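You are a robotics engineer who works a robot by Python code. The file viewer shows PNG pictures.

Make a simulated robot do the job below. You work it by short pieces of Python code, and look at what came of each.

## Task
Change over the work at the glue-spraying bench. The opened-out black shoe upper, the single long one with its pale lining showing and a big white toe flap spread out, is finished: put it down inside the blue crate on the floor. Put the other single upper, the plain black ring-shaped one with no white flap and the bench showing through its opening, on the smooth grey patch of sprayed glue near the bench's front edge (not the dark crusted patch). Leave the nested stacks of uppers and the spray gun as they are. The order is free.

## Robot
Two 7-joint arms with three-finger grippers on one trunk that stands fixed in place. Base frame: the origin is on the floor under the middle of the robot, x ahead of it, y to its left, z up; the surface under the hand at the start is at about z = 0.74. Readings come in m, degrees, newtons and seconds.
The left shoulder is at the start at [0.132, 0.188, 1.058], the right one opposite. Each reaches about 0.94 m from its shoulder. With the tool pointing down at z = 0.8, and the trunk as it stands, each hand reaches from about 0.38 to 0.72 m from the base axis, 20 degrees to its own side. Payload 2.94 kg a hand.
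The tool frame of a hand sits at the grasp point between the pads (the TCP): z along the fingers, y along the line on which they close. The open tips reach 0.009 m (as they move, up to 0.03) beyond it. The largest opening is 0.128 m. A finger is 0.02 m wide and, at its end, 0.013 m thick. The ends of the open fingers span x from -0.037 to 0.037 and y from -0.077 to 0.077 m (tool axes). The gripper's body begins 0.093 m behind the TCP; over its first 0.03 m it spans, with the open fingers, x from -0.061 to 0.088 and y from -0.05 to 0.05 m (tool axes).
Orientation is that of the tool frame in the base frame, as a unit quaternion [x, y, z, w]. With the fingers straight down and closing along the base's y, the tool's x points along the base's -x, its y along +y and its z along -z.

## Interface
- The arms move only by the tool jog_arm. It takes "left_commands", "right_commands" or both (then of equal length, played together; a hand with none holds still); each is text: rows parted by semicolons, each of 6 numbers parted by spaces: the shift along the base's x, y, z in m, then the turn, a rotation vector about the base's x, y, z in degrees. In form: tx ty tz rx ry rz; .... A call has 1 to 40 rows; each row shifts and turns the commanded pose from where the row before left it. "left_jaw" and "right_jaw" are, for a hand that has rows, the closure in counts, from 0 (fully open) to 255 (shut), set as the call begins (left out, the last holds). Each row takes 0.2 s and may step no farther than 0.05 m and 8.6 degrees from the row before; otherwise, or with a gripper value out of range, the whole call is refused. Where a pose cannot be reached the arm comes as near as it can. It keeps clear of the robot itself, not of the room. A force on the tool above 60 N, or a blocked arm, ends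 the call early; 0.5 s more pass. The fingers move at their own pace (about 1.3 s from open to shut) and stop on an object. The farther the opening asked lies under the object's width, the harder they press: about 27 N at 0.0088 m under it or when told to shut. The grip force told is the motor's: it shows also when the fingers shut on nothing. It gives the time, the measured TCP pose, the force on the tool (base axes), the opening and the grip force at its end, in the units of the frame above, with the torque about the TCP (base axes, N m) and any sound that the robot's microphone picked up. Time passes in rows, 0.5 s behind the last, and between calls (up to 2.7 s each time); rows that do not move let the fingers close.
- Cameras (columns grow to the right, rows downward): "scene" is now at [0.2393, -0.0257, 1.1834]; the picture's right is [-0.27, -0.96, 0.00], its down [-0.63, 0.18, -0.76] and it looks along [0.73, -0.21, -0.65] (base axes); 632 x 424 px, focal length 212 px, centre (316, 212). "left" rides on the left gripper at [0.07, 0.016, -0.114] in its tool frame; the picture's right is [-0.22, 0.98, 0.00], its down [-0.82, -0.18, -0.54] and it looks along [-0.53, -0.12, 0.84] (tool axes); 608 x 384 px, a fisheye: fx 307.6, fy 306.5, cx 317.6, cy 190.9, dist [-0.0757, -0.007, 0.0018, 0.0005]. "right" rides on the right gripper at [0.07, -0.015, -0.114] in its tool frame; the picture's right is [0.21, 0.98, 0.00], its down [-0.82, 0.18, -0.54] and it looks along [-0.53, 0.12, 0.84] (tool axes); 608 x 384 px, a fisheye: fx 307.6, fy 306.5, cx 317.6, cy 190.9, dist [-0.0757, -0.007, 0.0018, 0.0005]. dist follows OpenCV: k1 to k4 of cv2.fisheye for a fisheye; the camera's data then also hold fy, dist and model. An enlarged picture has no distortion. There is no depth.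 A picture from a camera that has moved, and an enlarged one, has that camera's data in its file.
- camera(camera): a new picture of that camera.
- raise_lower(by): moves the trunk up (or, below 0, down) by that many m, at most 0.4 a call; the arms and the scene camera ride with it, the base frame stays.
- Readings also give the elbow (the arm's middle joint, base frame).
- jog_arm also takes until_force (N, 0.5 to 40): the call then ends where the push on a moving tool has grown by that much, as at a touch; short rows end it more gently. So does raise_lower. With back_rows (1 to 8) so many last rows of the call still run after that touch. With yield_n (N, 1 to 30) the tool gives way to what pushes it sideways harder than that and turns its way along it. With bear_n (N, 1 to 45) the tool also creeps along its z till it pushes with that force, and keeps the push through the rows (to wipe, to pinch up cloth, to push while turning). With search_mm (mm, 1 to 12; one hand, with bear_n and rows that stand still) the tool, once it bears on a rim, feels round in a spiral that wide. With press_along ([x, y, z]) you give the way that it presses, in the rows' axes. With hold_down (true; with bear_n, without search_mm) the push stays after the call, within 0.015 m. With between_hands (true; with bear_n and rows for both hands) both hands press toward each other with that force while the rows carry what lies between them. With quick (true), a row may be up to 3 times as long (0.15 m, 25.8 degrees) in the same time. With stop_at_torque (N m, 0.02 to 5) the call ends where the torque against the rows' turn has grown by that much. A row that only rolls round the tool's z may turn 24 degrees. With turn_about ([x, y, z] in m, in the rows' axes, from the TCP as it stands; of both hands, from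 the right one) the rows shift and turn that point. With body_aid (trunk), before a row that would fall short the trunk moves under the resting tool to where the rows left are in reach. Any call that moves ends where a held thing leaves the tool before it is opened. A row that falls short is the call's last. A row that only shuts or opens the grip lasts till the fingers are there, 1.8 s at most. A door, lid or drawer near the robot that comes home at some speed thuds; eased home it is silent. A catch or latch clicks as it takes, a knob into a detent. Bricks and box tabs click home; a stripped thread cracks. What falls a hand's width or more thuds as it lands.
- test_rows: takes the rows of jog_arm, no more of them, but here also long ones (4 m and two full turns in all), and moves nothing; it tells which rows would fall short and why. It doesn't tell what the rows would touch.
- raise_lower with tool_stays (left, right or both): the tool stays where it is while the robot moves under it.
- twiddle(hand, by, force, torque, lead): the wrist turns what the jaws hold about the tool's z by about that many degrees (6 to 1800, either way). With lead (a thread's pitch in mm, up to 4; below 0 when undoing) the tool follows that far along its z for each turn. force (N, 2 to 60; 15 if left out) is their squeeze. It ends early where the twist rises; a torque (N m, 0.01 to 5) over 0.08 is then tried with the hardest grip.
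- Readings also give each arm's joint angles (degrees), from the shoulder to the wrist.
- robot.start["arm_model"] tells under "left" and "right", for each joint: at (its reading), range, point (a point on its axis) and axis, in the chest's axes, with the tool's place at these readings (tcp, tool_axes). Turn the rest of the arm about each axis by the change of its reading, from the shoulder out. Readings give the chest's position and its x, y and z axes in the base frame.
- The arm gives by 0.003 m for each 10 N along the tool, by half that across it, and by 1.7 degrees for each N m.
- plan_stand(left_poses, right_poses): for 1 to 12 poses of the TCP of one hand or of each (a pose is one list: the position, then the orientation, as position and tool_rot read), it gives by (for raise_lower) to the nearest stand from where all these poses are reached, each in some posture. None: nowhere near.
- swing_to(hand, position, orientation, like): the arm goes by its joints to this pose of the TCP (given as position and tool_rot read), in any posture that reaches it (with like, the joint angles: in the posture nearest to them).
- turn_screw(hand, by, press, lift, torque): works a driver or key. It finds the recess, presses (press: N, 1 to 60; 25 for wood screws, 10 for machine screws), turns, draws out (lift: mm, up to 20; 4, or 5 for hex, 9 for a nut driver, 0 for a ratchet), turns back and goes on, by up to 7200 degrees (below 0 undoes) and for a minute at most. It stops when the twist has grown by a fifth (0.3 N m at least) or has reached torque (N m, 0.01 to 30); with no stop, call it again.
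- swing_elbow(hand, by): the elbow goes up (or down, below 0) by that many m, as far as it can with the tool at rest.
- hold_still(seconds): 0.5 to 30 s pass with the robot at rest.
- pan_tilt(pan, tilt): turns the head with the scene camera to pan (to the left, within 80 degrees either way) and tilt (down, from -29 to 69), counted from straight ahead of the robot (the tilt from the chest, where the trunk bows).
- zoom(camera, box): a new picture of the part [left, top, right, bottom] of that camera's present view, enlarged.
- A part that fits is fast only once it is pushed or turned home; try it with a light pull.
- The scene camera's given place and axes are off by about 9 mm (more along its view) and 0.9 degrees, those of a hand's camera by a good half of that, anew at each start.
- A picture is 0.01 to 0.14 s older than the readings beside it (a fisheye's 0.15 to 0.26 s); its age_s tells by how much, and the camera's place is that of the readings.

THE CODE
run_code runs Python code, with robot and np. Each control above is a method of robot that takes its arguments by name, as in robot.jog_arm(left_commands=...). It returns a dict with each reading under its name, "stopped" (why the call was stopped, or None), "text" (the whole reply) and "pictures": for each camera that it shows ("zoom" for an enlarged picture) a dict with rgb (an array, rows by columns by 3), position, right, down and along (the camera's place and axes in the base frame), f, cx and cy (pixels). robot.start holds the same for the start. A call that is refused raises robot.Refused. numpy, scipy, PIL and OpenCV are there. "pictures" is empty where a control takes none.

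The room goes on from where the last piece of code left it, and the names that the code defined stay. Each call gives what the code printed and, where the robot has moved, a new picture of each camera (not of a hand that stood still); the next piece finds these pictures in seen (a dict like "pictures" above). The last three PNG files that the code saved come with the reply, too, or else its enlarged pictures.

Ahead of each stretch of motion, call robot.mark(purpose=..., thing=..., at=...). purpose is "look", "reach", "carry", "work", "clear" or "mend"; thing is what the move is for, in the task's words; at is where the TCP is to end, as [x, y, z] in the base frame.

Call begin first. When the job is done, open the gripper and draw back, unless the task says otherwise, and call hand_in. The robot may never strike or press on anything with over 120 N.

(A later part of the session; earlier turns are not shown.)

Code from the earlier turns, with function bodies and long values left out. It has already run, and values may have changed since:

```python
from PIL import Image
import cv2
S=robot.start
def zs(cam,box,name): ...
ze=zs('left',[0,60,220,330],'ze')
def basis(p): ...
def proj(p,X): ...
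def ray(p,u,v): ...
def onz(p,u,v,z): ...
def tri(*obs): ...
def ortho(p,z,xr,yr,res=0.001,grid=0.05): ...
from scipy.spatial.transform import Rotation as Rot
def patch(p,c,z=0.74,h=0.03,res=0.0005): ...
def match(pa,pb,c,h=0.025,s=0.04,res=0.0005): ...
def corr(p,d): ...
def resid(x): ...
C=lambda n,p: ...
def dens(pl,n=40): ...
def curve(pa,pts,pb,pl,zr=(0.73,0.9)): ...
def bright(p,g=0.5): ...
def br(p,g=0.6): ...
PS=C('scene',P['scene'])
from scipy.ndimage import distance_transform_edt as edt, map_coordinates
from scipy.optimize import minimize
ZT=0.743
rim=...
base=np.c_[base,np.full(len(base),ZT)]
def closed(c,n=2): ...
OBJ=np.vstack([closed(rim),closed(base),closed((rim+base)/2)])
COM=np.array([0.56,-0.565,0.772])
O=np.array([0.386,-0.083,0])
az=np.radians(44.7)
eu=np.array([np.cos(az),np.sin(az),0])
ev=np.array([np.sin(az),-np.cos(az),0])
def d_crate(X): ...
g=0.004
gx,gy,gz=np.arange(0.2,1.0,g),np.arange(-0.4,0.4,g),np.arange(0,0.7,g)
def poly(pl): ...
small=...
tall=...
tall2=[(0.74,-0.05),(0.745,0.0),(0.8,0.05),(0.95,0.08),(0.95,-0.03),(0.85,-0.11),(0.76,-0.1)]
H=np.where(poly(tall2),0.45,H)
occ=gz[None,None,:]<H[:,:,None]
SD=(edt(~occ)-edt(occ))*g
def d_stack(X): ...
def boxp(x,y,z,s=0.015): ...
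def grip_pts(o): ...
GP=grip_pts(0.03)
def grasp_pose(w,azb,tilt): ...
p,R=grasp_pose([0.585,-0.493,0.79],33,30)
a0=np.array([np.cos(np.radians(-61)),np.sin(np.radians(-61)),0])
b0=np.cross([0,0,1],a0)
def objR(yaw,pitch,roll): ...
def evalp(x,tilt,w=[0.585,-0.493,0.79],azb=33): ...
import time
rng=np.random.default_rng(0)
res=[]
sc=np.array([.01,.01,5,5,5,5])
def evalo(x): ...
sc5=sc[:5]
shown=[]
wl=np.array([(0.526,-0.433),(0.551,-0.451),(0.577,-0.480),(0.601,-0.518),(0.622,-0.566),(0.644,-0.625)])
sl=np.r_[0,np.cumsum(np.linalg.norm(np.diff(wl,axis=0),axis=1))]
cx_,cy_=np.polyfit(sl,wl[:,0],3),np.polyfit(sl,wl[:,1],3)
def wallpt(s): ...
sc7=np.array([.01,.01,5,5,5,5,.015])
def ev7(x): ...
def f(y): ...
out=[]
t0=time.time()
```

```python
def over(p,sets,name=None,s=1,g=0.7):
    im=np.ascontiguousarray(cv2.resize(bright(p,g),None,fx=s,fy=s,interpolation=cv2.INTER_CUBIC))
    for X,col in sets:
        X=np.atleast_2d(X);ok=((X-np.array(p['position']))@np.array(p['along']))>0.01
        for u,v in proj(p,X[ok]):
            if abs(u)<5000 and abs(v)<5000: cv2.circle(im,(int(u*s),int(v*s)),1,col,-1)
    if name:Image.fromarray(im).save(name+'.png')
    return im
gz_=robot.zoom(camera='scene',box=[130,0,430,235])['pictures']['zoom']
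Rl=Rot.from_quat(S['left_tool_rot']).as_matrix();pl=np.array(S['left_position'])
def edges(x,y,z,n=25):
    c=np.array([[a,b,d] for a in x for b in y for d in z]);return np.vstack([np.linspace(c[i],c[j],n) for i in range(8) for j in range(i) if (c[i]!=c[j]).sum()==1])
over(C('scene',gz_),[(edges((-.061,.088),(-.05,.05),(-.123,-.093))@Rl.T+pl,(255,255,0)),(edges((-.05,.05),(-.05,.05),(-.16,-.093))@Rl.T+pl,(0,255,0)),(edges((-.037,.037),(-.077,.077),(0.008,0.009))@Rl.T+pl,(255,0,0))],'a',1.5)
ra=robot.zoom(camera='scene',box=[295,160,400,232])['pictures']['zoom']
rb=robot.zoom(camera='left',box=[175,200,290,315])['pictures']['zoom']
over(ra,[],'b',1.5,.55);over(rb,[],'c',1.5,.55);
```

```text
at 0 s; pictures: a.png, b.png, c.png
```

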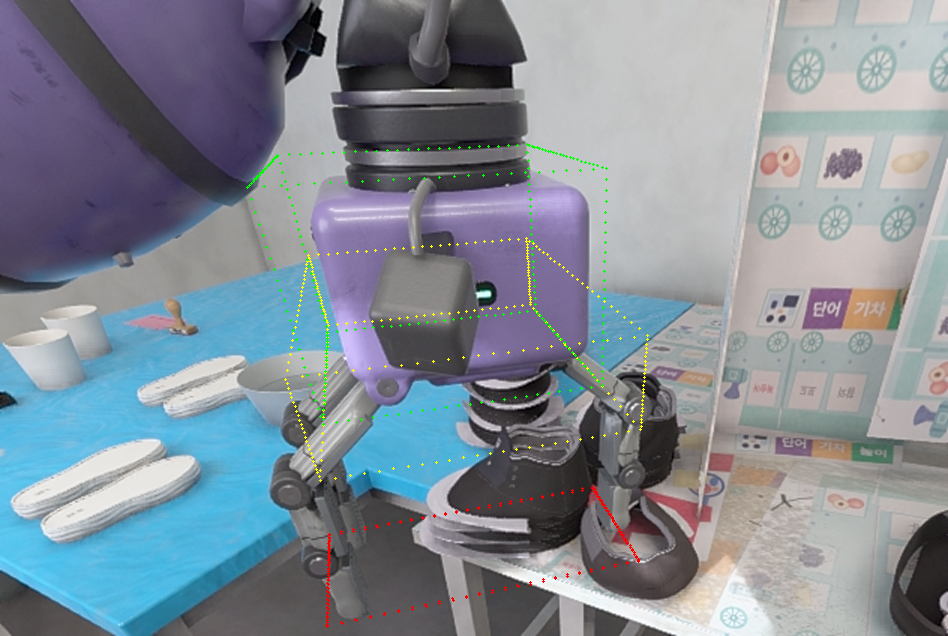

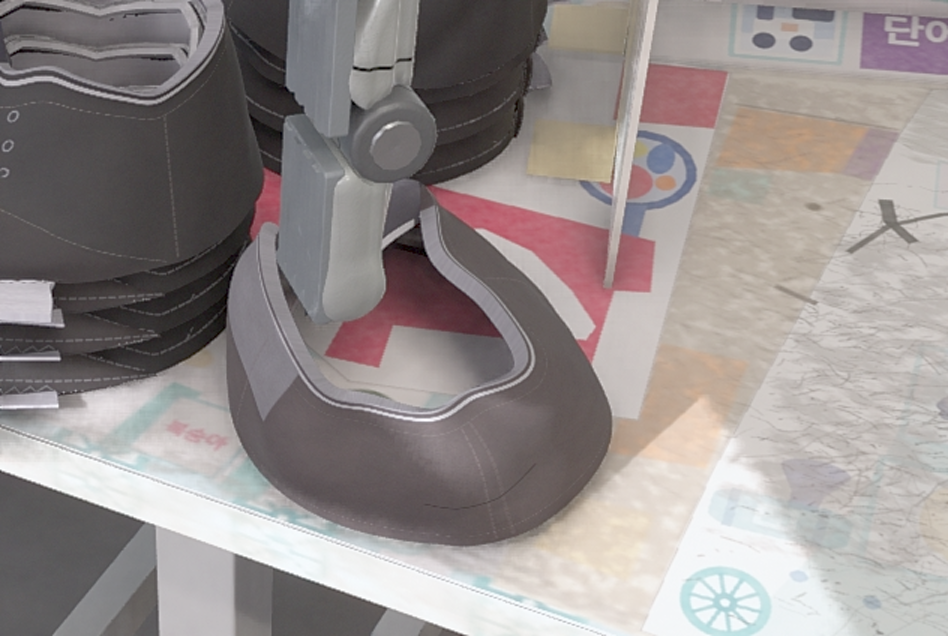

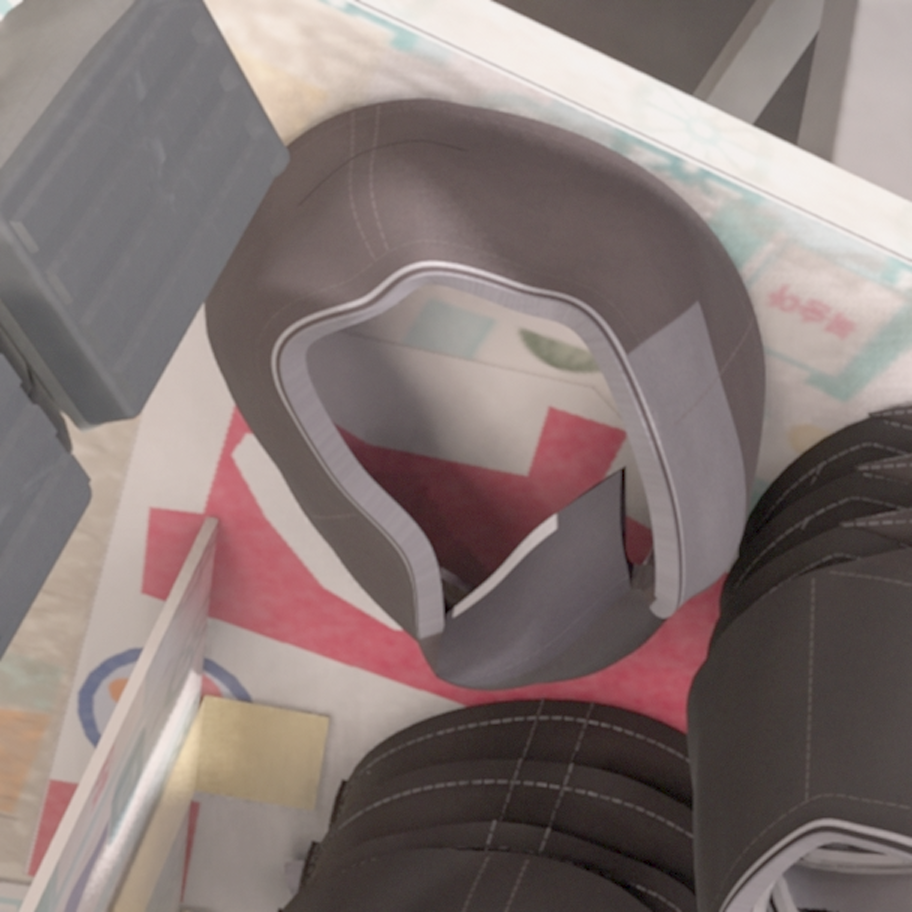

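```python
def grip_pts(o):
    h=o/2
    return np.vstack([boxp((-.037,.037),(h,h+.013),(0,.029)),boxp((-.037,.037),(h,h+.024),(-.06,0)),boxp((-.037,.037),(h,.046),(-.093,-.06)),
      boxp((-.01,.01),(-h-.013,-h),(0,.029)),boxp((-.012,.012),(-h-.024,-h),(-.06,0)),boxp((-.012,.012),(-.046,-h),(-.093,-.06)),
      boxp((-.042,.042),(-.05,.05),(-.155,-.093),.02),boxp((-.061,-.042),(-.025,.025),(-.155,-.1),.02),boxp((.042,.09),(-.035,.005),(-.155,-.1),.02),boxp((-.035,.035),(-.035,.035),(-.2,-.155),.03),boxp((-.05,.05),(-.05,.05),(-.29,-.2),.03)])
GP=grip_pts(0.026)
def f(y):
    x=y*sc7;e=ev7(x)
    m=min(e['oc']+0.006,e['os'],e['gc']-0.006,e['gs']-0.008)
    return -m+0.1*e['c'][2]+0.002*max(0,x[5]-25)+0.002*max(0,-15-x[5])+0.2*abs(x[6]-np.clip(x[6],0.045,0.14))+0.002*max(0,abs(x[3])-48)
out=[];t0=time.time()
for k in range(24):
    x0=np.array([0.53,-0.03,[50,-115][k%2]+rng.normal()*8,rng.uniform(15,45),rng.uniform(-10,35),rng.uniform(0,25),rng.uniform(.04,.1)])/sc7
    for j in range(3):
        r=minimize(f,x0,method='Nelder-Mead',options=dict(maxfev=700,adaptive=True,initial_simplex=np.vstack([x0,x0+np.eye(7)*1.5])));x0=r.x
    out.append((r.fun,r.x*sc7))
out.sort(key=lambda t:t[0])
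for fv,x in out:
    e=ev7(x);print(round(fv,4),np.round(x,3).tolist(),{k:np.round(e[k],3).tolist() for k in ('c','oc','os','gc','gs','top','p')},np.round(e['R'][:,2],2))
RA,RB=C('scene',ra),C('left',rb)
print(tri((RA,425/1.5,418/1.5),(RB,432/1.5,265/1.5)),tri((RA,530/1.5,365/1.5),(RB,280/1.5,345/1.5)),tri((RA,299/1.5,372/1.5),(RB,629/1.5,352/1.5)),tri((RA,262/1.5,421/1.5),(RB,697/1.5,301/1.5)),tri((RA,268/1.5,228/1.5),(RB,662/1.5,612/1.5)),tri((RA,428/1.5,207/1.5),(RB,430/1.5,636/1.5)),tri((RA,610/1.5,288/1.5),(RB,211/1.5,518/1.5)))
```

```text
-0.003 [0.499, -0.058, 45.93, 47.874, 48.978, 21.865, 0.045] {'c': [0.499, -0.058, 0.126], 'oc': 0.01, 'os': 0.016, 'gc': 0.022, 'gs': 0.024, 'top': 0.258, 'p': [0.473, -0.062, 0.229]} [-0.66  0.42 -0.63]
-0.0027 [0.496, -0.061, 45.822, 47.53, 48.044, 20.21, 0.046] {'c': [0.496, -0.061, 0.125], 'oc': 0.009, 'os': 0.015, 'gc': 0.021, 'gs': 0.023, 'top': 0.257, 'p': [0.469, -0.064, 0.227]} [-0.67  0.39 -0.63]
-0.0022 [0.493, -0.065, 47.278, 47.999, 48.061, 19.53, 0.045] {'c': [0.493, -0.065, 0.126], 'oc': 0.009, 'os': 0.015, 'gc': 0.021, 'gs': 0.023, 'top': 0.259, 'p': [0.467, -0.068, 0.229]} [-0.7   0.36 -0.62]
-0.001 [0.507, -0.05, 46.812, 44.092, 47.147, 24.556, 0.045] {'c': [0.507, -0.05, 0.116], 'oc': 0.007, 'os': 0.013, 'gc': 0.019, 'gs': 0.021, 'top': 0.243, 'p': [0.475, -0.057, 0.217]} [-0.6   0.44 -0.67]
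0.0012 [0.517, -0.036, -104.499, 48.0, -7.35, 25.0, 0.044] {'c': [0.517, -0.036, 0.122], 'oc': 0.005, 'os': 0.011, 'gc': 0.044, 'gs': 0.019, 'top': 0.26, 'p': [0.581, -0.001, 0.2]} [ 0.1   0.39 -0.91]
0.0025 [0.523, -0.036, -106.991, 44.235, -3.57, 25.0, 0.045] {'c': [0.523, -0.036, 0.112], 'oc': 0.003, 'os': 0.009, 'gc': 0.035, 'gs': 0.017, 'top': 0.244, 'p': [0.589, -0.003, 0.189]} [ 0.15  0.31 -0.94]
0.0026 [0.524, -0.036, -107.469, 44.125, -3.476, 25.0, 0.044] {'c': [0.524, -0.036, 0.111], 'oc': 0.003, 'os': 0.009, 'gc': 0.035, 'gs': 0.017, 'top': 0.243, 'p': [0.59, -0.002, 0.189]} [ 0.15  0.31 -0.94]
0.0037 [0.527, -0.027, 48.265, 42.897, 39.511, 24.206, 0.045] {'c': [0.527, -0.027, 0.111], 'oc': 0.001, 'os': 0.007, 'gc': 0.013, 'gs': 0.015, 'top': 0.238, 'p': [0.487, -0.035, 0.21]} [-0.59  0.33 -0.74]
0.0049 [0.53, -0.037, -109.217, 48.0, 5.029, 24.856, 0.044] {'c': [0.53, -0.037, 0.121], 'oc': 0.001, 'os': 0.007, 'gc': 0.043, 'gs': 0.015, 'top': 0.258, 'p': [0.59, -0.014, 0.207]} [ 0.31  0.31 -0.9 ]
0.0054 [0.532, -0.034, -108.385, 45.406, 4.292, 25.0, 0.045] {'c': [0.532, -0.034, 0.114], 'oc': 0.0, 'os': 0.006, 'gc': 0.034, 'gs': 0.014, 'top': 0.248, 'p': [0.593, -0.007, 0.197]} [ 0.28  0.28 -0.92]
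0.0055 [0.507, -0.052, 53.53, 28.765, 34.849, 10.934, 0.045] {'c': [0.507, -0.052, 0.076], 'oc': -0.004, 'os': 0.002, 'gc': 0.008, 'gs': 0.01, 'top': 0.179, 'p': [0.45, -0.08, 0.162]} [-0.61  0.19 -0.77]
0.0062 [0.532, -0.038, -112.133, 45.132, 7.205, 22.83, 0.043] {'c': [0.532, -0.038, 0.114], 'oc': -0.0, 'os': 0.006, 'gc': 0.038, 'gs': 0.014, 'top': 0.246, 'p': [0.593, -0.015, 0.2]} [ 0.34  0.26 -0.9 ]
0.0071 [0.553, -0.024, -126.323, 32.716, 21.646, 25.0, 0.07] {'c': [0.553, -0.024, 0.083], 'oc': -0.005, 'os': 0.001, 'gc': 0.026, 'gs': 0.009, 'top': 0.192, 'p': [0.607, -0.023, 0.154]} [ 0.37 -0.16 -0.92]
0.0072 [0.545, -0.03, -127.842, 41.739, 28.235, 7.485, 0.045] {'c': [0.545, -0.03, 0.106], 'oc': -0.003, 'os': 0.004, 'gc': 0.009, 'gs': 0.011, 'top': 0.231, 'p': [0.595, -0.021, 0.2]} [ 0.69  0.07 -0.72]
0.0074 [0.547, -0.027, -128.599, 38.648, 27.609, 0.853, 0.053] {'c': [0.547, -0.027, 0.098], 'oc': -0.004, 'os': 0.005, 'gc': 0.008, 'gs': 0.01, 'top': 0.217, 'p': [0.598, -0.022, 0.184]} [ 0.7   0.13 -0.7 ]
0.0082 [0.527, -0.028, 53.679, 22.585, 33.528, 21.334, 0.048] {'c': [0.527, -0.028, 0.061], 'oc': -0.008, 'os': -0.002, 'gc': 0.004, 'gs': 0.006, 'top': 0.153, 'p': [0.466, -0.06, 0.139]} [-0.45  0.39 -0.81]
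0.009 [0.539, -0.023, 62.214, 32.07, 7.606, 24.988, 0.03] {'c': [0.539, -0.023, 0.089], 'oc': -0.003, 'os': 0.003, 'gc': 0.009, 'gs': 0.049, 'top': 0.197, 'p': [0.466, -0.068, 0.169]} [-0.29  0.01 -0.96]
0.009 [0.539, -0.024, 62.237, 31.813, 7.552, 23.995, 0.03] {'c': [0.539, -0.024, 0.088], 'oc': -0.003, 'os': 0.003, 'gc': 0.009, 'gs': 0.049, 'top': 0.196, 'p': [0.466, -0.068, 0.168]} [-0.29 -0.01 -0.96]
0.0091 [0.555, -0.02, -122.913, 10.893, 13.753, 5.714, 0.099] {'c': [0.555, -0.02, 0.051], 'oc': -0.01, 'os': -0.004, 'gc': 0.037, 'gs': 0.004, 'top': 0.112, 'p': [0.614, -0.023, 0.094]} [ 0.25 -0.06 -0.97]
0.0095 [0.54, -0.021, 62.758, 29.384, 10.505, 24.997, 0.041] {'c': [0.54, -0.021, 0.083], 'oc': -0.006, 'os': -0.0, 'gc': 0.006, 'gs': 0.046, 'top': 0.186, 'p': [0.469, -0.059, 0.157]} [-0.28  0.06 -0.96]
0.0095 [0.541, -0.021, 62.669, 36.861, 10.015, 23.629, 0.03] {'c': [0.541, -0.021, 0.094], 'oc': -0.003, 'os': 0.003, 'gc': 0.009, 'gs': 0.043, 'top': 0.212, 'p': [0.473, -0.06, 0.181]} [-0.36 -0.07 -0.93]
0.0098 [0.539, -0.023, 65.018, 44.647, 13.604, 23.728, 0.032] {'c': [0.539, -0.023, 0.113], 'oc': -0.002, 'os': 0.004, 'gc': 0.01, 'gs': 0.022, 'top': 0.243, 'p': [0.481, -0.05, 0.209]} [-0.45 -0.16 -0.88]
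0.0099 [0.544, -0.027, -116.778, 31.792, 11.881, 24.999, 0.079] {'c': [0.544, -0.027, 0.086], 'oc': -0.007, 'os': -0.001, 'gc': 0.044, 'gs': 0.007, 'top': 0.193, 'p': [0.604, -0.024, 0.145]} [ 0.25 -0.01 -0.97]
0.0107 [0.542, -0.027, -113.43, 28.229, 9.1, 25.0, 0.085] {'c': [0.542, -0.027, 0.082], 'oc': -0.008, 'os': -0.002, 'gc': 0.042, 'gs': 0.006, 'top': 0.182, 'p': [0.603, -0.021, 0.134]} [ 0.18 -0.02 -0.98]
(array([ 0.6518, -0.2242,  0.797 ]), [0.0001, 0.0001]) (array([ 0.6686, -0.2675,  0.7947]), [0.0007, 0.0007]) (array([ 0.684, -0.193,  0.798]), [0.0011, 0.0011]) (array([ 0.694 , -0.1848,  0.7728]), [0.0003, 0.0003]) (array([ 0.7552, -0.2075,  0.8066]), [0.0003, 0.0003]) (array([ 0.7618, -0.2704,  0.798 ]), [0.0003, 0.0003]) (array([ 0.7706, -0.3557,  0.7381]), [0.0001, 0.0001])
at 0 s; pictures: none, as the robot has not moved
```

```python
def envd(X):
    return np.stack([X[:,2]-0.008,d_crate(X),d_stack(X)])
def settle(c,Ro,mu,T=1.0,dt=0.0005):
    m=0.06;r0=OBJ-COM;I0=0.8*m*np.mean([(r@r)*np.eye(3)-np.outer(r,r) for r in r0],0)
    c=c.copy();R=Ro.copy();v=np.zeros(3);w=np.zeros(3);anch={};vm=0;k=400.
    for i in range(int(T/dt)):
        r=r0@R.T;X=r+c;d=envd(X);F=np.array([0,0,-9.81*m]);M=np.zeros(3);ee,jj=np.nonzero(d<0);na={}
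        if len(jj):
            Xs=np.vstack([X[jj]+1e-3*e for e in np.eye(3)]);dd=envd(Xs).reshape(3,3,-1)
            for q,(e,j) in enumerate(zip(ee,jj)):
                n=dd[e,:,q]-d[e,j];n/=np.linalg.norm(n)+1e-12;vp=v+np.cross(w,r[j]);fn=max(0,-k*d[e,j]-3*(vp@n));vt=vp-(vp@n)*n
                s=anch.get((e,j),np.zeros(3))+vt*dt;ft=-k*s-2*vt;a=np.linalg.norm(ft)
                if a>mu*fn: ft*=mu*fn/a;s=-ft/k
                na[(e,j)]=s;ff=fn*n+ft;F=F+ff;M+=np.cross(r[j],ff)
        anch=na;I=R@I0@R.T;v+=F/m*dt;w+=np.linalg.solve(I,M-np.cross(w,I@w))*dt;c+=v*dt;R=Rot.from_rotvec(w*dt).as_matrix()@R;vm=max(vm,np.linalg.norm(v))
    return np.round(c,3),round(np.degrees(Rot.from_matrix(R@Ro.T).magnitude())),round(vm,2),sorted(set(ee.tolist())),np.round(R[:,2],2),round(X[:,2].max(),3)
for x in ([0.517,-0.036,-104.5,48,-7.35,25,0.045],[0.523,-0.036,-107,44.2,-3.6,25,0.045],[0.521,-0.031,-106,40,-10,25,0.045],[0.544,-0.027,-116.8,31.8,11.9,25,0.079]):
    e=ev7(x)
    for mu in (0.4,0.9): print(x,mu,np.round(e['c'],3),settle(e['c'],e['Ro'],mu))
```

```text
[0.517, -0.036, -104.5, 48, -7.35, 25, 0.045] 0.4 [ 0.517 -0.036  0.122] (array([ 0.553, -0.009,  0.065]), 40, np.float64(0.56), [0, 1, 2], array([ 0.23, -0.27,  0.94]), np.float64(0.126))
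[0.517, -0.036, -104.5, 48, -7.35, 25, 0.045] 0.9 [ 0.517 -0.036  0.122] (array([0.554, 0.003, 0.08 ]), 33, np.float64(0.38), [0, 1, 2], array([ 0.23, -0.4 ,  0.89]), np.float64(0.159))
[0.523, -0.036, -107, 44.2, -3.6, 25, 0.045] 0.4 [ 0.523 -0.036  0.112] (array([ 0.549, -0.016,  0.056]), 43, np.float64(0.5), [0, 1, 2], array([ 0.27, -0.18,  0.95]), np.float64(0.106))
[0.523, -0.036, -107, 44.2, -3.6, 25, 0.045] 0.9 [ 0.523 -0.036  0.112] (array([ 0.554, -0.003,  0.074]), 32, np.float64(0.28), [0, 1, 2], array([ 0.19, -0.35,  0.92]), np.float64(0.146))
[0.521, -0.031, -106, 40, -10, 25, 0.045] 0.4 [ 0.521 -0.031  0.107] (array([ 0.552, -0.008,  0.065]), 34, np.float64(0.49), [0, 1, 2], array([ 0.28, -0.27,  0.92]), np.float64(0.126))
[0.521, -0.031, -106, 40, -10, 25, 0.045] 0.9 [ 0.521 -0.031  0.107] (array([ 0.553, -0.001,  0.074]), 29, np.float64(0.33), [0, 1, 2], array([ 0.26, -0.35,  0.9 ]), np.float64(0.146))
[0.544, -0.027, -116.8, 31.8, 11.9, 25, 0.079] 0.4 [ 0.544 -0.027  0.086] (array([ 0.557, -0.019,  0.073]), 17, np.float64(0.35), [0, 1, 2], array([-0.15, -0.3 ,  0.94]), np.float64(0.154))
[0.544, -0.027, -116.8, 31.8, 11.9, 25, 0.079] 0.9 [ 0.544 -0.027  0.086] (array([ 0.551, -0.026,  0.087]), 3, np.float64(0.26), [0, 1, 2], array([-0.37, -0.39,  0.84]), np.float64(0.195))
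at 0 s; pictures: none, as the robot has not moved
```

```python
def bestfor(pitch,tilt,s,starts):
    sc4=np.array([.01,.01,5,5]);best=None
    def mk(y): x=y*sc4;return np.array([x[0],x[1],x[2],pitch,x[3],tilt,s])
    def f(y):
        e=ev7(mk(y));return -min(e['oc']+0.004,e['os'],e['gc']-0.008,e['gs']-0.008)
    for st in starts:
        x0=np.array(st)/sc4
        for j in range(2):
            r=minimize(f,x0,method='Nelder-Mead',options=dict(maxfev=250,initial_simplex=np.vstack([x0,x0+np.eye(4)*1.2])));x0=r.x
        if best is None or r.fun<best.fun:best=r
    return mk(best.x),-best.fun
for s,tilt in ((0.06,5),(0.06,20),(0.085,5),(0.085,20),(0.11,5),(0.11,20)):
    for pitch in (10,25,35,45):
        x,m=bestfor(pitch,tilt,s,[(0.53,-0.03,-110,-10),(0.55,-0.025,-125,15)]);e=ev7(x)
        print(round(m,3),np.round(x,3).tolist(),{k:np.round(e[k],3).tolist() for k in ('c','oc','os','gc','gs','p')},np.round(e['R'][:,2],2))
```

```text
-0.015 [0.535, -0.039, -106.73, 10.0, 6.042, 5.0, 0.06] {'c': [0.535, -0.039, 0.053], 'oc': -0.019, 'os': -0.015, 'gc': 0.011, 'gs': -0.006, 'p': [0.605, 0.013, 0.094]} [ 0.14  0.05 -0.99]
-0.007 [0.535, -0.034, -106.754, 25.0, 5.021, 5.0, 0.06] {'c': [0.535, -0.034, 0.079], 'oc': -0.011, 'os': -0.007, 'gc': 0.033, 'gs': 0.001, 'p': [0.602, 0.006, 0.136]} [ 0.2   0.3  -0.93]
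0.0 [0.55, -0.023, -133.539, 35.0, 24.689, 5.0, 0.06] {'c': [0.55, -0.023, 0.087], 'oc': -0.004, 'os': 0.0, 'gc': 0.008, 'gs': 0.008, 'p': [0.605, -0.024, 0.167]} [ 0.62  0.03 -0.79]
0.002 [0.558, -0.017, -125.951, 45.0, 29.198, 5.0, 0.06] {'c': [0.558, -0.017, 0.115], 'oc': -0.002, 'os': 0.002, 'gc': 0.01, 'gs': 0.01, 'p': [0.6, -0.022, 0.202]} [ 0.73  0.15 -0.67]
-0.015 [0.53, -0.047, -102.65, 10.0, 0.244, 20.0, 0.06] {'c': [0.53, -0.047, 0.056], 'oc': -0.019, 'os': -0.015, 'gc': -0.007, 'gs': -0.007, 'p': [0.599, 0.01, 0.092]} [ 0.03 -0.18 -0.98]
-0.007 [0.527, -0.041, -101.753, 25.0, -3.178, 20.0, 0.06] {'c': [0.527, -0.041, 0.084], 'oc': -0.011, 'os': -0.007, 'gc': 0.017, 'gs': 0.001, 'p': [0.594, 0.006, 0.134]} [ 0.03  0.09 -1.  ]
0.001 [0.529, -0.034, -105.499, 35.0, -0.356, 20.0, 0.06] {'c': [0.529, -0.034, 0.097], 'oc': -0.003, 'os': 0.001, 'gc': 0.035, 'gs': 0.009, 'p': [0.595, -0.002, 0.159]} [ 0.12  0.24 -0.96]
0.001 [0.534, -0.015, -102.528, 45.0, -2.293, 20.0, 0.06] {'c': [0.534, -0.015, 0.114], 'oc': -0.003, 'os': 0.001, 'gc': 0.042, 'gs': 0.009, 'p': [0.597, 0.011, 0.182]} [ 0.12  0.41 -0.9 ]
-0.01 [0.55, -0.015, -132.167, 10.0, 21.487, 5.0, 0.085] {'c': [0.55, -0.015, 0.048], 'oc': -0.014, 'os': -0.01, 'gc': 0.006, 'gs': -0.002, 'p': [0.612, -0.014, 0.099]} [ 0.33 -0.19 -0.93]
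-0.004 [0.554, -0.021, -124.207, 25.0, 21.34, 5.0, 0.085] {'c': [0.554, -0.021, 0.071], 'oc': -0.008, 'os': -0.004, 'gc': 0.019, 'gs': 0.004, 'p': [0.608, -0.023, 0.131]} [ 0.48  0.05 -0.88]
-0.003 [0.558, -0.017, -123.656, 35.0, 26.011, 5.0, 0.085] {'c': [0.558, -0.017, 0.087], 'oc': -0.007, 'os': -0.003, 'gc': 0.014, 'gs': 0.005, 'p': [0.602, -0.027, 0.154]} [ 0.61  0.12 -0.78]
-0.003 [0.557, -0.009, -130.6, 45.0, 26.763, 5.0, 0.085] {'c': [0.557, -0.009, 0.115], 'oc': -0.007, 'os': -0.0, 'gc': 0.006, 'gs': 0.005, 'p': [0.591, -0.033, 0.184]} [ 0.71  0.13 -0.69]
-0.014 [0.54, -0.033, -110.909, 10.0, 14.987, 20.0, 0.085] {'c': [0.54, -0.033, 0.049], 'oc': -0.018, 'os': -0.014, 'gc': -0.006, 'gs': -0.006, 'p': [0.603, -0.009, 0.095]} [ 0.19 -0.26 -0.95]
-0.003 [0.555, -0.021, -123.529, 25.0, 16.45, 20.0, 0.085] {'c': [0.555, -0.021, 0.074], 'oc': -0.007, 'os': -0.003, 'gc': 0.032, 'gs': 0.005, 'p': [0.612, -0.023, 0.13]} [ 0.28 -0.1  -0.95]
-0.002 [0.56, -0.015, -121.837, 35.0, 19.932, 20.0, 0.085] {'c': [0.56, -0.015, 0.087], 'oc': -0.006, 'os': -0.002, 'gc': 0.038, 'gs': 0.006, 'p': [0.609, -0.024, 0.15]} [ 0.41  0.01 -0.91]
-0.002 [0.565, -0.01, -115.327, 45.0, 25.581, 20.0, 0.085] {'c': [0.565, -0.01, 0.114], 'oc': -0.006, 'os': -0.002, 'gc': 0.037, 'gs': 0.006, 'p': [0.605, -0.024, 0.183]} [ 0.54  0.13 -0.83]
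-0.006 [0.557, -0.019, -122.667, 10.0, 17.21, 5.0, 0.11] {'c': [0.557, -0.019, 0.049], 'oc': -0.01, 'os': -0.006, 'gc': 0.026, 'gs': 0.002, 'p': [0.608, -0.03, 0.092]} [ 0.29 -0.09 -0.95]
-0.007 [0.55, -0.016, -131.334, 25.0, 23.508, 5.0, 0.11] {'c': [0.55, -0.016, 0.07], 'oc': -0.011, 'os': -0.007, 'gc': 0.001, 'gs': 0.001, 'p': [0.587, -0.041, 0.121]} [ 0.5  -0.03 -0.87]
-0.007 [0.555, -0.009, -131.357, 35.0, 22.545, 5.0, 0.11] {'c': [0.555, -0.009, 0.087], 'oc': -0.011, 'os': -0.007, 'gc': 0.002, 'gs': 0.001, 'p': [0.586, -0.042, 0.138]} [ 0.59  0.09 -0.8 ]
-0.006 [0.561, -0.0, -130.253, 45.0, 19.655, 5.0, 0.11] {'c': [0.561, -0.0, 0.114], 'oc': -0.01, 'os': -0.006, 'gc': 0.002, 'gs': 0.002, 'p': [0.59, -0.039, 0.162]} [ 0.64  0.24 -0.73]
-0.008 [0.553, -0.021, -120.826, 10.0, 20.491, 20.0, 0.11] {'c': [0.553, -0.021, 0.048], 'oc': -0.012, 'os': -0.008, 'gc': 0.0, 'gs': -0.0, 'p': [0.603, -0.03, 0.094]} [ 0.18 -0.32 -0.93]
-0.006 [0.558, -0.016, -122.33, 25.0, 27.582, 20.0, 0.11] {'c': [0.558, -0.016, 0.068], 'oc': -0.01, 'os': -0.006, 'gc': 0.004, 'gs': 0.002, 'p': [0.595, -0.035, 0.122]} [ 0.39 -0.19 -0.9 ]
-0.004 [0.551, -0.017, -133.887, 35.0, 24.914, 20.0, 0.11] {'c': [0.551, -0.017, 0.087], 'oc': -0.008, 'os': -0.003, 'gc': 0.004, 'gs': 0.004, 'p': [0.579, -0.05, 0.14]} [ 0.43 -0.12 -0.9 ]
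-0.003 [0.554, -0.011, -139.649, 45.0, 21.814, 20.0, 0.11] {'c': [0.554, -0.011, 0.114], 'oc': -0.007, 'os': -0.003, 'gc': 0.005, 'gs': 0.005, 'p': [0.574, -0.054, 0.163]} [ 0.51 -0.02 -0.86]
at 0 s; pictures: none, as the robot has not moved
```

```python
ws=np.array([-0.02,0,0.031,0.07,0.115]);wx=np.array([0.507,0.525,0.549,0.575,0.599]);wy=np.array([-0.431,-0.435,-0.452,-0.481,-0.519]);wa=np.array([85,67,47,37,29]);wlean=np.array([27,25,15,7,2])
def gpose(s,tilt):
    I=lambda a:np.interp(s,ws,a)
    p,R=grasp_pose([I(wx),I(wy),0.796],I(wa),0)
    return p,R@Rot.from_rotvec([np.radians(I(wlean)),0,0]).as_matrix()@Rot.from_rotvec([0,-np.radians(tilt),0]).as_matrix()
print(np.round(gpose(0,0)[1],2),np.round(gpose(0.115,30)[1],2))
def ev7(x):
    Ro=objR(*x[2:5]);Y=(OBJ-COM)@Ro.T;c=np.array([x[0],x[1],0.008-Y[:,2].min()]);Y=Y+c
    p,R=gpose(x[6],x[5]);p2=Ro@(p-COM)+c;R2=Ro@R;G=GP@R2.T+p2
    return dict(c=c,Ro=Ro,oc=d_crate(Y).min(),os=d_stack(Y).min(),gc=d_crate(G).min(),gs=d_stack(G).min(),top=Y[:,2].max(),p=p2,R=R2,Y=Y,G=G)
cands=[]
for s,tilt in ((-0.015,0),(0.01,10),(0.03,20)):
  for st in ([(0.52,-0.03,-110,-10),(0.55,-0.025,-130,15)],[(0.52,-0.03,50,0),(0.51,-0.04,45,30),(0.53,-0.02,55,-20)]):
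    for pitch in (20,35,50):
        x,m=bestfor(pitch,tilt,s,st);e=ev7(x);cands.append(x)
        print(len(cands)-1,round(m,3),np.round(x,3).tolist(),{k:np.round(e[k],3).tolist() for k in ('c','oc','os','gc','gs','p')},np.round(e['R'][:,2],2))
```

```text
[[-0.92  0.35 -0.17]
 [ 0.39  0.83 -0.39]
 [ 0.   -0.42 -0.91]] [[-0.44  0.87  0.22]
 [ 0.75  0.48 -0.45]
 [-0.5  -0.03 -0.87]]
0 -0.028 [0.521, -0.015, -135.971, 20.0, 21.948, 0.0, -0.015] {'c': [0.521, -0.015, 0.063], 'oc': -0.032, 'os': 0.021, 'gc': -0.02, 'gs': -0.02, 'p': [0.616, 0.061, 0.139]} [ 0.05 -0.06 -1.  ]
1 -0.006 [0.536, -0.034, -111.069, 35.0, 16.72, 0.0, -0.015] {'c': [0.536, -0.034, 0.089], 'oc': -0.01, 'os': -0.006, 'gc': 0.002, 'gs': 0.007, 'p': [0.584, 0.052, 0.193]} [ 0.08  0.24 -0.97]
2 0.011 [0.519, -0.039, -106.636, 50.0, -4.333, 0.0, -0.015] {'c': [0.519, -0.039, 0.126], 'oc': 0.007, 'os': 0.011, 'gc': 0.021, 'gs': 0.019, 'p': [0.563, 0.024, 0.248]} [-0.2   0.52 -0.83]
3 -0.008 [0.552, -0.009, 65.321, 20.0, 7.643, 0.0, -0.015] {'c': [0.552, -0.009, 0.07], 'oc': -0.012, 'os': -0.008, 'gc': -0.0, 'gs': 0.037, 'p': [0.484, -0.112, 0.143]} [ 0.15 -0.05 -0.99]
4 0.011 [0.538, -0.028, 57.581, 35.0, 65.701, 0.0, -0.015] {'c': [0.538, -0.028, 0.11], 'oc': 0.007, 'os': 0.011, 'gc': 0.019, 'gs': 0.019, 'p': [0.496, -0.117, 0.215]} [-0.63  0.32 -0.71]
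5 0.023 [0.524, -0.046, 54.482, 50.0, 72.982, 0.0, -0.015] {'c': [0.524, -0.046, 0.138], 'oc': 0.02, 'os': 0.023, 'gc': 0.031, 'gs': 0.031, 'p': [0.498, -0.111, 0.263]} [-0.73  0.3  -0.61]
6 -0.02 [0.545, -0.043, -113.472, 20.0, 18.576, 10.0, 0.01] {'c': [0.545, -0.043, 0.064], 'oc': -0.024, 'os': -0.02, 'gc': -0.012, 'gs': -0.012, 'p': [0.611, 0.041, 0.138]} [ 0.08 -0.03 -1.  ]
7 -0.003 [0.538, -0.032, -112.149, 35.0, 10.829, 10.0, 0.01] {'c': [0.538, -0.032, 0.091], 'oc': -0.007, 'os': -0.003, 'gc': 0.011, 'gs': 0.005, 'p': [0.598, 0.033, 0.186]} [ 0.06  0.26 -0.96]
8 0.01 [0.518, -0.038, -105.335, 50.0, -5.164, 10.0, 0.01] {'c': [0.518, -0.038, 0.126], 'oc': 0.006, 'os': 0.01, 'gc': 0.04, 'gs': 0.018, 'p': [0.571, 0.012, 0.233]} [-0.17  0.53 -0.83]
9 -0.006 [0.548, -0.014, 64.248, 20.0, 7.347, 10.0, 0.01] {'c': [0.548, -0.014, 0.07], 'oc': -0.01, 'os': -0.006, 'gc': 0.002, 'gs': 0.049, 'p': [0.472, -0.094, 0.138]} [ 0.09 -0.05 -0.99]
10 0.01 [0.528, -0.035, 54.66, 35.0, 58.096, 10.0, 0.01] {'c': [0.528, -0.035, 0.105], 'oc': 0.006, 'os': 0.01, 'gc': 0.018, 'gs': 0.018, 'p': [0.486, -0.097, 0.211]} [-0.6   0.29 -0.74]
11 0.024 [0.511, -0.048, 44.466, 50.0, 62.307, 10.0, 0.01] {'c': [0.511, -0.048, 0.134], 'oc': 0.02, 'os': 0.024, 'gc': 0.033, 'gs': 0.037, 'p': [0.482, -0.083, 0.256]} [-0.68  0.32 -0.66]
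12 -0.016 [0.537, -0.042, -107.72, 20.0, 10.984, 20.0, 0.03] {'c': [0.537, -0.042, 0.068], 'oc': -0.02, 'os': -0.016, 'gc': -0.008, 'gs': -0.008, 'p': [0.601, 0.03, 0.134]} [ 0.03 -0.08 -1.  ]
13 -0.001 [0.532, -0.034, -106.933, 35.0, 6.073, 20.0, 0.03] {'c': [0.532, -0.034, 0.094], 'oc': -0.005, 'os': -0.001, 'gc': 0.015, 'gs': 0.007, 'p': [0.592, 0.02, 0.177]} [ 0.03  0.19 -0.98]
14 0.011 [0.515, -0.037, -102.508, 50.0, -6.109, 20.0, 0.03] {'c': [0.515, -0.037, 0.126], 'oc': 0.007, 'os': 0.011, 'gc': 0.051, 'gs': 0.019, 'p': [0.572, 0.004, 0.219]} [-0.13  0.46 -0.88]
15 -0.005 [0.547, -0.015, 64.223, 20.0, 6.557, 20.0, 0.03] {'c': [0.547, -0.015, 0.07], 'oc': -0.009, 'os': -0.005, 'gc': 0.003, 'gs': 0.05, 'p': [0.471, -0.077, 0.133]} [ 0.05  0.05 -1.  ]
16 0.009 [0.524, -0.036, 51.996, 35.0, 52.706, 20.0, 0.03] {'c': [0.524, -0.036, 0.102], 'oc': 0.005, 'os': 0.009, 'gc': 0.017, 'gs': 0.017, 'p': [0.483, -0.076, 0.203]} [-0.53  0.36 -0.76]
17 0.024 [0.509, -0.049, 42.152, 50.0, 60.941, 20.0, 0.03] {'c': [0.509, -0.049, 0.134], 'oc': 0.02, 'os': 0.024, 'gc': 0.032, 'gs': 0.032, 'p': [0.487, -0.067, 0.247]} [-0.61  0.43 -0.66]
at 0 s; pictures: none, as the robot has not moved
```

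```python
c2=[]
for hz in (0.08,0.095,0.11,0.125):
  for mt in (20,35):
    def f(y):
        x=y*sc7;e=ev7(x)
        m=min(e['oc']+0.004,e['os'],e['gc']-0.008,e['gs']-0.008)
        return -m+2*max(0,e['c'][2]-hz)+0.002*max(0,abs(x[5])-30)+abs(x[6]-np.clip(x[6],-0.015,0.07))+0.002*max(0,np.degrees(np.arccos(-e['R'][2,2]))-mt)
    best=None
    for k in range(5):
        x0=np.array([0.53,-0.03,52+rng.normal()*8,rng.uniform(25,45),rng.uniform(0,55),rng.uniform(-25,25),rng.uniform(-.015,.04)])/sc7
        for j in range(3):
            r=minimize(f,x0,method='Nelder-Mead',options=dict(maxfev=600,adaptive=True,initial_simplex=np.vstack([x0,x0+np.eye(7)*1.5])));x0=r.x
        if best is None or r.fun<best.fun:best=r
    x=best.x*sc7;e=ev7(x);c2.append(x)
    print(len(c2)-1,round(-best.fun,3),np.round(x,3).tolist(),{k:np.round(e[k],3).tolist() for k in ('c','oc','os','gc','gs','p')},np.round(e['R'][:,2],2),'\n    ',settle(e['c'],e['Ro'],0.7,T=0.8))
```

```text
0 -0.002 [0.54, -0.022, 62.486, 26.858, 9.367, -1.435, -0.01] {'c': [0.54, -0.022, 0.08], 'oc': -0.006, 'os': -0.002, 'gc': 0.006, 'gs': 0.047, 'p': [0.471, -0.11, 0.167]} [ 0.08 -0.21 -0.97] 
     (array([ 0.541, -0.023,  0.08 ]), 1, np.float64(0.17), [0, 1, 2], array([0.33, 0.33, 0.89]), np.float64(0.177))
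1 0.005 [0.518, -0.04, 49.482, 29.114, 39.554, 24.97, 0.065] {'c': [0.518, -0.04, 0.08], 'oc': 0.001, 'os': 0.005, 'gc': 0.013, 'gs': 0.013, 'p': [0.475, -0.051, 0.16]} [-0.38  0.36 -0.85] 
     (array([ 0.517, -0.042,  0.063]), 9, np.float64(0.39), [0, 1, 2], array([ 0.63, -0.09,  0.77]), np.float64(0.157))
2 0.005 [0.536, -0.025, 58.944, 34.923, 3.281, 10.731, -0.015] {'c': [0.536, -0.025, 0.095], 'oc': 0.001, 'os': 0.005, 'gc': 0.013, 'gs': 0.057, 'p': [0.466, -0.1, 0.196]} [ 0.   -0.15 -0.99] 
     (array([ 0.534, -0.031,  0.086]), 7, np.float64(0.21), [0, 1, 2], array([0.25, 0.41, 0.88]), np.float64(0.189))
3 0.009 [0.513, -0.044, 46.224, 34.098, 44.364, 6.96, 0.024] {'c': [0.513, -0.044, 0.094], 'oc': 0.005, 'os': 0.009, 'gc': 0.017, 'gs': 0.03, 'p': [0.458, -0.082, 0.195]} [-0.56  0.14 -0.82] 
     (array([ 0.511, -0.046,  0.073]), 20, np.float64(0.43), [0, 1, 2], array([0.61, 0.01, 0.79]), np.float64(0.172))
4 0.011 [0.528, -0.028, 53.512, 43.557, -4.353, 29.464, -0.015] {'c': [0.528, -0.028, 0.11], 'oc': 0.007, 'os': 0.011, 'gc': 0.019, 'gs': 0.077, 'p': [0.458, -0.083, 0.222]} [-0.13 -0.03 -0.99] 
     (array([ 0.526, -0.046,  0.091]), 21, np.float64(0.32), [0, 1, 2], array([0.03, 0.5 , 0.86]), np.float64(0.192))
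5 0.012 [0.51, -0.047, 43.493, 41.626, 45.645, 9.252, 0.01] {'c': [0.51, -0.047, 0.11], 'oc': 0.008, 'os': 0.012, 'gc': 0.02, 'gs': 0.052, 'p': [0.459, -0.084, 0.223]} [-0.55  0.16 -0.82] 
     (array([ 0.503, -0.054,  0.083]), 23, np.float64(0.53), [0, 1], array([0.64, 0.04, 0.76]), np.float64(0.194))
6 0.005 [0.523, -0.031, 43.327, 42.43, 24.313, 10.479, -0.015] {'c': [0.523, -0.031, 0.108], 'oc': 0.001, 'os': 0.005, 'gc': 0.013, 'gs': 0.075, 'p': [0.456, -0.081, 0.225]} [-0.34  0.01 -0.94] 
     (array([ 0.513, -0.045,  0.07 ]), 16, np.float64(0.61), [0, 1, 2], array([ 0.64, -0.08,  0.76]), np.float64(0.169))
7 0.015 [0.511, -0.045, 39.884, 47.641, 46.955, 15.434, -0.0] {'c': [0.511, -0.045, 0.125], 'oc': 0.011, 'os': 0.015, 'gc': 0.023, 'gs': 0.07, 'p': [0.463, -0.079, 0.248]} [-0.51  0.27 -0.82] 
     (array([ 0.5  , -0.057,  0.088]), 30, np.float64(0.61), [0, 1, 2], array([0.62, 0.09, 0.78]), np.float64(0.201))
at 0 s; pictures: none, as the robot has not moved
```

```python
from scipy.interpolate import PchipInterpolator
from scipy.spatial.transform import Slerp
print('shelf foot',np.round(onz(ze,472,308,0),2),np.round(onz(PS,66,281,0),2))
LAST=dict(S)
def pose(h): return np.array(LAST[h+'_position'],float),Rot.from_quat(LAST[h+'_tool_rot']).as_matrix()
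def path(h,wps,n=None,v=0.04,w=7.0,start=None,ease=True):
    W=[start or pose(h)]+[(np.array(p,float),R) for p,R in wps]
    Ps=np.array([a for a,_ in W]);Rs=Rot.from_matrix([b for _,b in W])
    L=np.maximum(np.linalg.norm(np.diff(Ps,axis=0),axis=1)/v,np.degrees((Rs[1:]*Rs[:-1].inv()).magnitude())/w)+1e-6;T=np.r_[0,np.cumsum(L)]
    if n is None:n=int(np.ceil(T[-1]*1.08+(1.6 if ease else 0)))
    wt=np.ones(n)
    if ease and n>=4: wt[0]=wt[-1]=0.4;wt[1]=wt[-2]=0.8
    t=np.clip(np.r_[0,np.cumsum(wt)]/wt.sum()*T[-1],0,T[-1])
    return PchipInterpolator(T,Ps)(t),Slerp(T,Rs)(t)
def rows(pp):
    Pp,Rr=pp;d=np.c_[np.diff(Pp,axis=0),np.degrees((Rr[1:]*Rr[:-1].inv()).as_rotvec())]
    return '; '.join(' '.join(f'{a:.5f}' for a in r) for r in d)
def upd(r):
    LAST.update({k:v for k,v in r.items() if k!='pictures'});print(r['text']);return r
for s,tilt in ((0.0,10),(0.0,20),(0.015,15),(0.015,25)):
  for hz in (0.095,0.11):
    sc5=sc7[:5]
    def f(y):
        x=np.r_[y*sc5,tilt,s];e=ev7(x)
        return -min(e['oc']+0.004,e['os'],e['gc']-0.008,e['gs']-0.008)+2*max(0,e['c'][2]-hz)+0.002*max(0,np.degrees(np.arccos(-e['R'][2,2]))-25)
    best=None
    for rl in (-5,15,40):
        x0=np.array([0.53,-0.03,54,38,rl])/sc5
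        for j in range(3):
            r=minimize(f,x0,method='Nelder-Mead',options=dict(maxfev=400,adaptive=True,initial_simplex=np.vstack([x0,x0+np.eye(5)*1.2])));x0=r.x
        if best is None or r.fun<best.fun:best=r
    x=np.r_[best.x*sc5,tilt,s];e=ev7(x)
    print(round(-best.fun,3),np.round(x,3).tolist(),{k:np.round(e[k],3).tolist() for k in ('c','oc','os','gc','gs','p')},np.round(e['R'][:,2],2))
pg,Rg=gpose(0.0,15)
pr=path('right',[(pg-0.10*Rg[:,2],Rg)],n=12)
plf=path('left',[([0.42,0.33,0.98],pose('left')[1])],n=12)
print(robot.test_rows(left_commands=rows(plf),right_commands=rows(pr))['text'])
print(robot.plan_stand(right_poses=[[*e['p'],*Rot.from_matrix(e['R']).as_quat()]])['text'])
```

```text
shelf foot [1.49 1.35 0.  ] [1.39 1.27 0.  ]
0.005 [0.523, -0.033, 48.752, 36.633, 37.633, 10.0, 0.0] {'c': [0.523, -0.033, 0.095], 'oc': 0.001, 'os': 0.005, 'gc': 0.013, 'gs': 0.057, 'p': [0.461, -0.087, 0.204]} [-0.4   0.1  -0.91]
0.006 [0.523, -0.032, 44.702, 41.922, 33.717, 10.0, 0.0] {'c': [0.523, -0.032, 0.108], 'oc': 0.002, 'os': 0.006, 'gc': 0.014, 'gs': 0.07, 'p': [0.462, -0.073, 0.223]} [-0.42  0.02 -0.91]
0.004 [0.537, -0.024, 60.162, 35.515, 5.165, 20.0, 0.0] {'c': [0.537, -0.024, 0.095], 'oc': 0.0, 'os': 0.004, 'gc': 0.012, 'gs': 0.058, 'p': [0.466, -0.088, 0.193]} [-0.02 -0.08 -1.  ]
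0.007 [0.538, -0.023, 60.014, 43.712, 6.048, 20.0, 0.0] {'c': [0.538, -0.023, 0.11], 'oc': 0.003, 'os': 0.007, 'gc': 0.015, 'gs': 0.064, 'p': [0.475, -0.073, 0.22]} [-0.1  -0.2  -0.98]
0.004 [0.524, -0.033, 48.956, 35.448, 35.499, 15.0, 0.015] {'c': [0.524, -0.033, 0.091], 'oc': 0.0, 'os': 0.004, 'gc': 0.016, 'gs': 0.05, 'p': [0.463, -0.076, 0.194]} [-0.4   0.13 -0.91]
0.004 [0.525, -0.03, 47.591, 39.41, 32.533, 15.0, 0.015] {'c': [0.525, -0.03, 0.101], 'oc': 0.0, 'os': 0.004, 'gc': 0.012, 'gs': 0.058, 'p': [0.467, -0.065, 0.207]} [-0.42  0.05 -0.91]
0.004 [0.538, -0.025, 61.511, 36.248, 7.289, 25.0, 0.015] {'c': [0.538, -0.025, 0.095], 'oc': -0.0, 'os': 0.004, 'gc': 0.012, 'gs': 0.058, 'p': [0.47, -0.077, 0.187]} [-0.07 -0.06 -1.  ]
0.005 [0.529, -0.026, 47.842, 42.846, 33.065, 25.0, 0.015] {'c': [0.529, -0.026, 0.11], 'oc': 0.001, 'os': 0.005, 'gc': 0.014, 'gs': 0.061, 'p': [0.476, -0.057, 0.22]} [-0.39  0.17 -0.91]
every row is in reach
by: -0.2
at 0 s; pictures: scene
```

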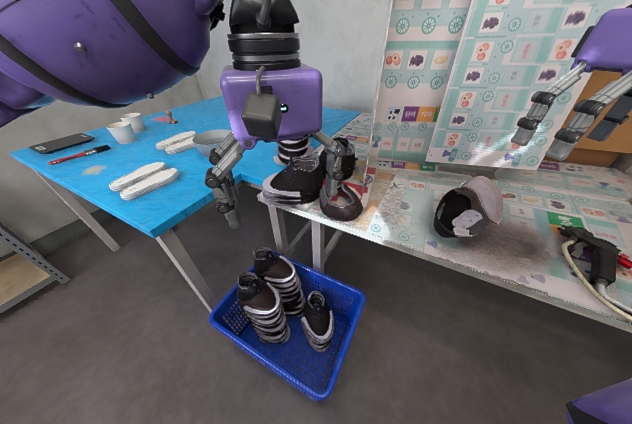

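```python
pg,Rg=gpose(-0.004,18)
pre=pg-0.09*Rg[:,2]
pr=path('right',[(pre,Rg)],n=12)
robot.mark(purpose='reach',thing='opened-out black shoe upper with the white toe flap',at=pre.tolist())
r=upd(robot.jog_arm(left_commands=rows(plf),right_commands=rows(pr),right_jaw=155))
```

```text
clock: 2.9
left_position: [0.4215, 0.3297, 0.9819]
left_tool_rot: [0.0, 1.0, -0.002, 0.0]
left_contact_force: [-0.3, 0.4, 0.2]
left_moment: [-0.02, 0.01, -0.02]
left_opening: 0.128
left_gripper_force: 0.1
left_joint angles: [113.2, 117.8, -55.2, 128.3, -63.1, 96.7, -137.0]
left_elbow: [0.1604, 0.5345, 1.1657]
right_position: [0.5068, -0.391, 0.8735]
right_tool_rot: [0.131, 0.956, -0.238, 0.113]
right_contact_force: [0.0, 0.5, -1.2]
right_moment: [-0.04, 0.04, -0.04]
right_opening: 0.0502
right_gripper_force: 0.1
right_joint angles: [-31.1, 117.6, 66.0, 123.3, 76.5, -93.8, 69.6]
right_elbow: [0.2449, -0.5136, 1.1556]
left joints allow a turn about the tool's z of: [30.0, -310.0]
right joints allow a turn about the tool's z of: [100.0, -240.0]
trunk travel left (down, up): [-0.253, 0.294]
chest position: [0.0827, 0.0013, 1.0533]
chest axes: [[0.8001, 0.0002, -0.5999], [-0.0002, 1.0, 0.0001], [0.5999, 0.0001, 0.8001]]
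head pan, tilt: [-15.8, 40.6]
at 3 s; pictures: scene, right, left
```

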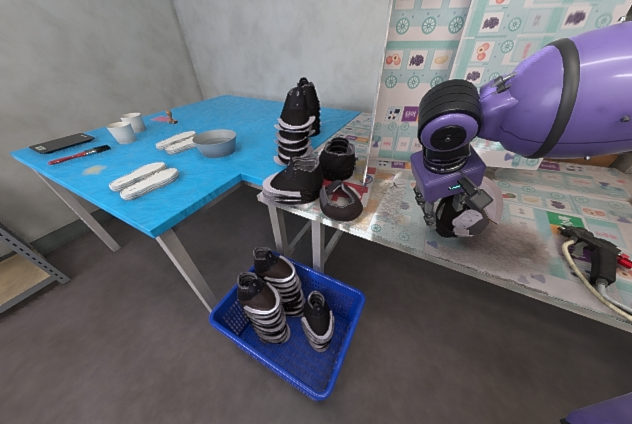

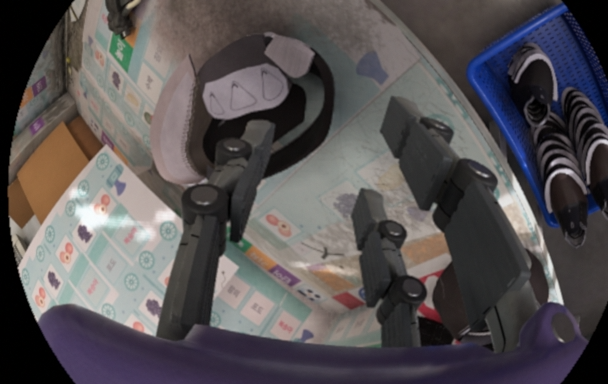

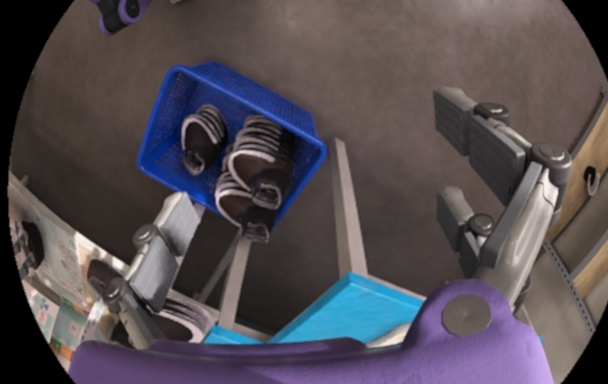

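```python
def zz(cam,box): return robot.zoom(camera=cam,box=box)['pictures']['zoom']
def fingers(p,R,o,tip=0.028):
    h=o/2
    return np.vstack([edges((.017,.037),(h,h+.013),(0,tip),8),edges((-.037,-.017),(h,h+.013),(0,tip),8),edges((-.01,.01),(-h-.013,-h),(0,tip),8)])@R.T+p
h1=zz('right',[150,15,400,200]);h2=zz('scene',[405,160,510,245]);h3=zz('left',[125,50,340,250]);h4=zz('right',[460,5,608,240])
over(C('right',h1),[(closed(rim,5),(255,255,0)),(closed(base,5),(0,255,0)),(fingers(pg,Rg,0.008),(255,0,0))],'a',1.6,.5)
over(C('scene',h2),[(closed(rim,5),(255,255,0)),(closed(base,5),(0,255,0)),(fingers(*pose('right'),0.05),(255,0,0))],'b',1.5,.55)
def crate_lines():
    L=[]
    for z,t in ((0.008,0),(0.295,0.022)):
        L.append(closed(np.array([O+eu*a+ev*b+[0,0,z] for a,b in ((-t,-t),(0.46+t,-t),(0.46+t,0.325+t),(-t,0.325+t))]),40))
    return np.vstack(L)
def stk(): return np.vstack([np.c_[closed(np.array(pl),5),np.full(len(pl)*5,z)] for pl,z in ((small,.008),(small,.175),(tall,.008),(tall,.34))])
over(C('left',h3),[(crate_lines(),(255,255,0)),(stk(),(0,255,0))],'c',1.5,.6);
```

```text
at 3 s; pictures: a.png, b.png, c.png
```

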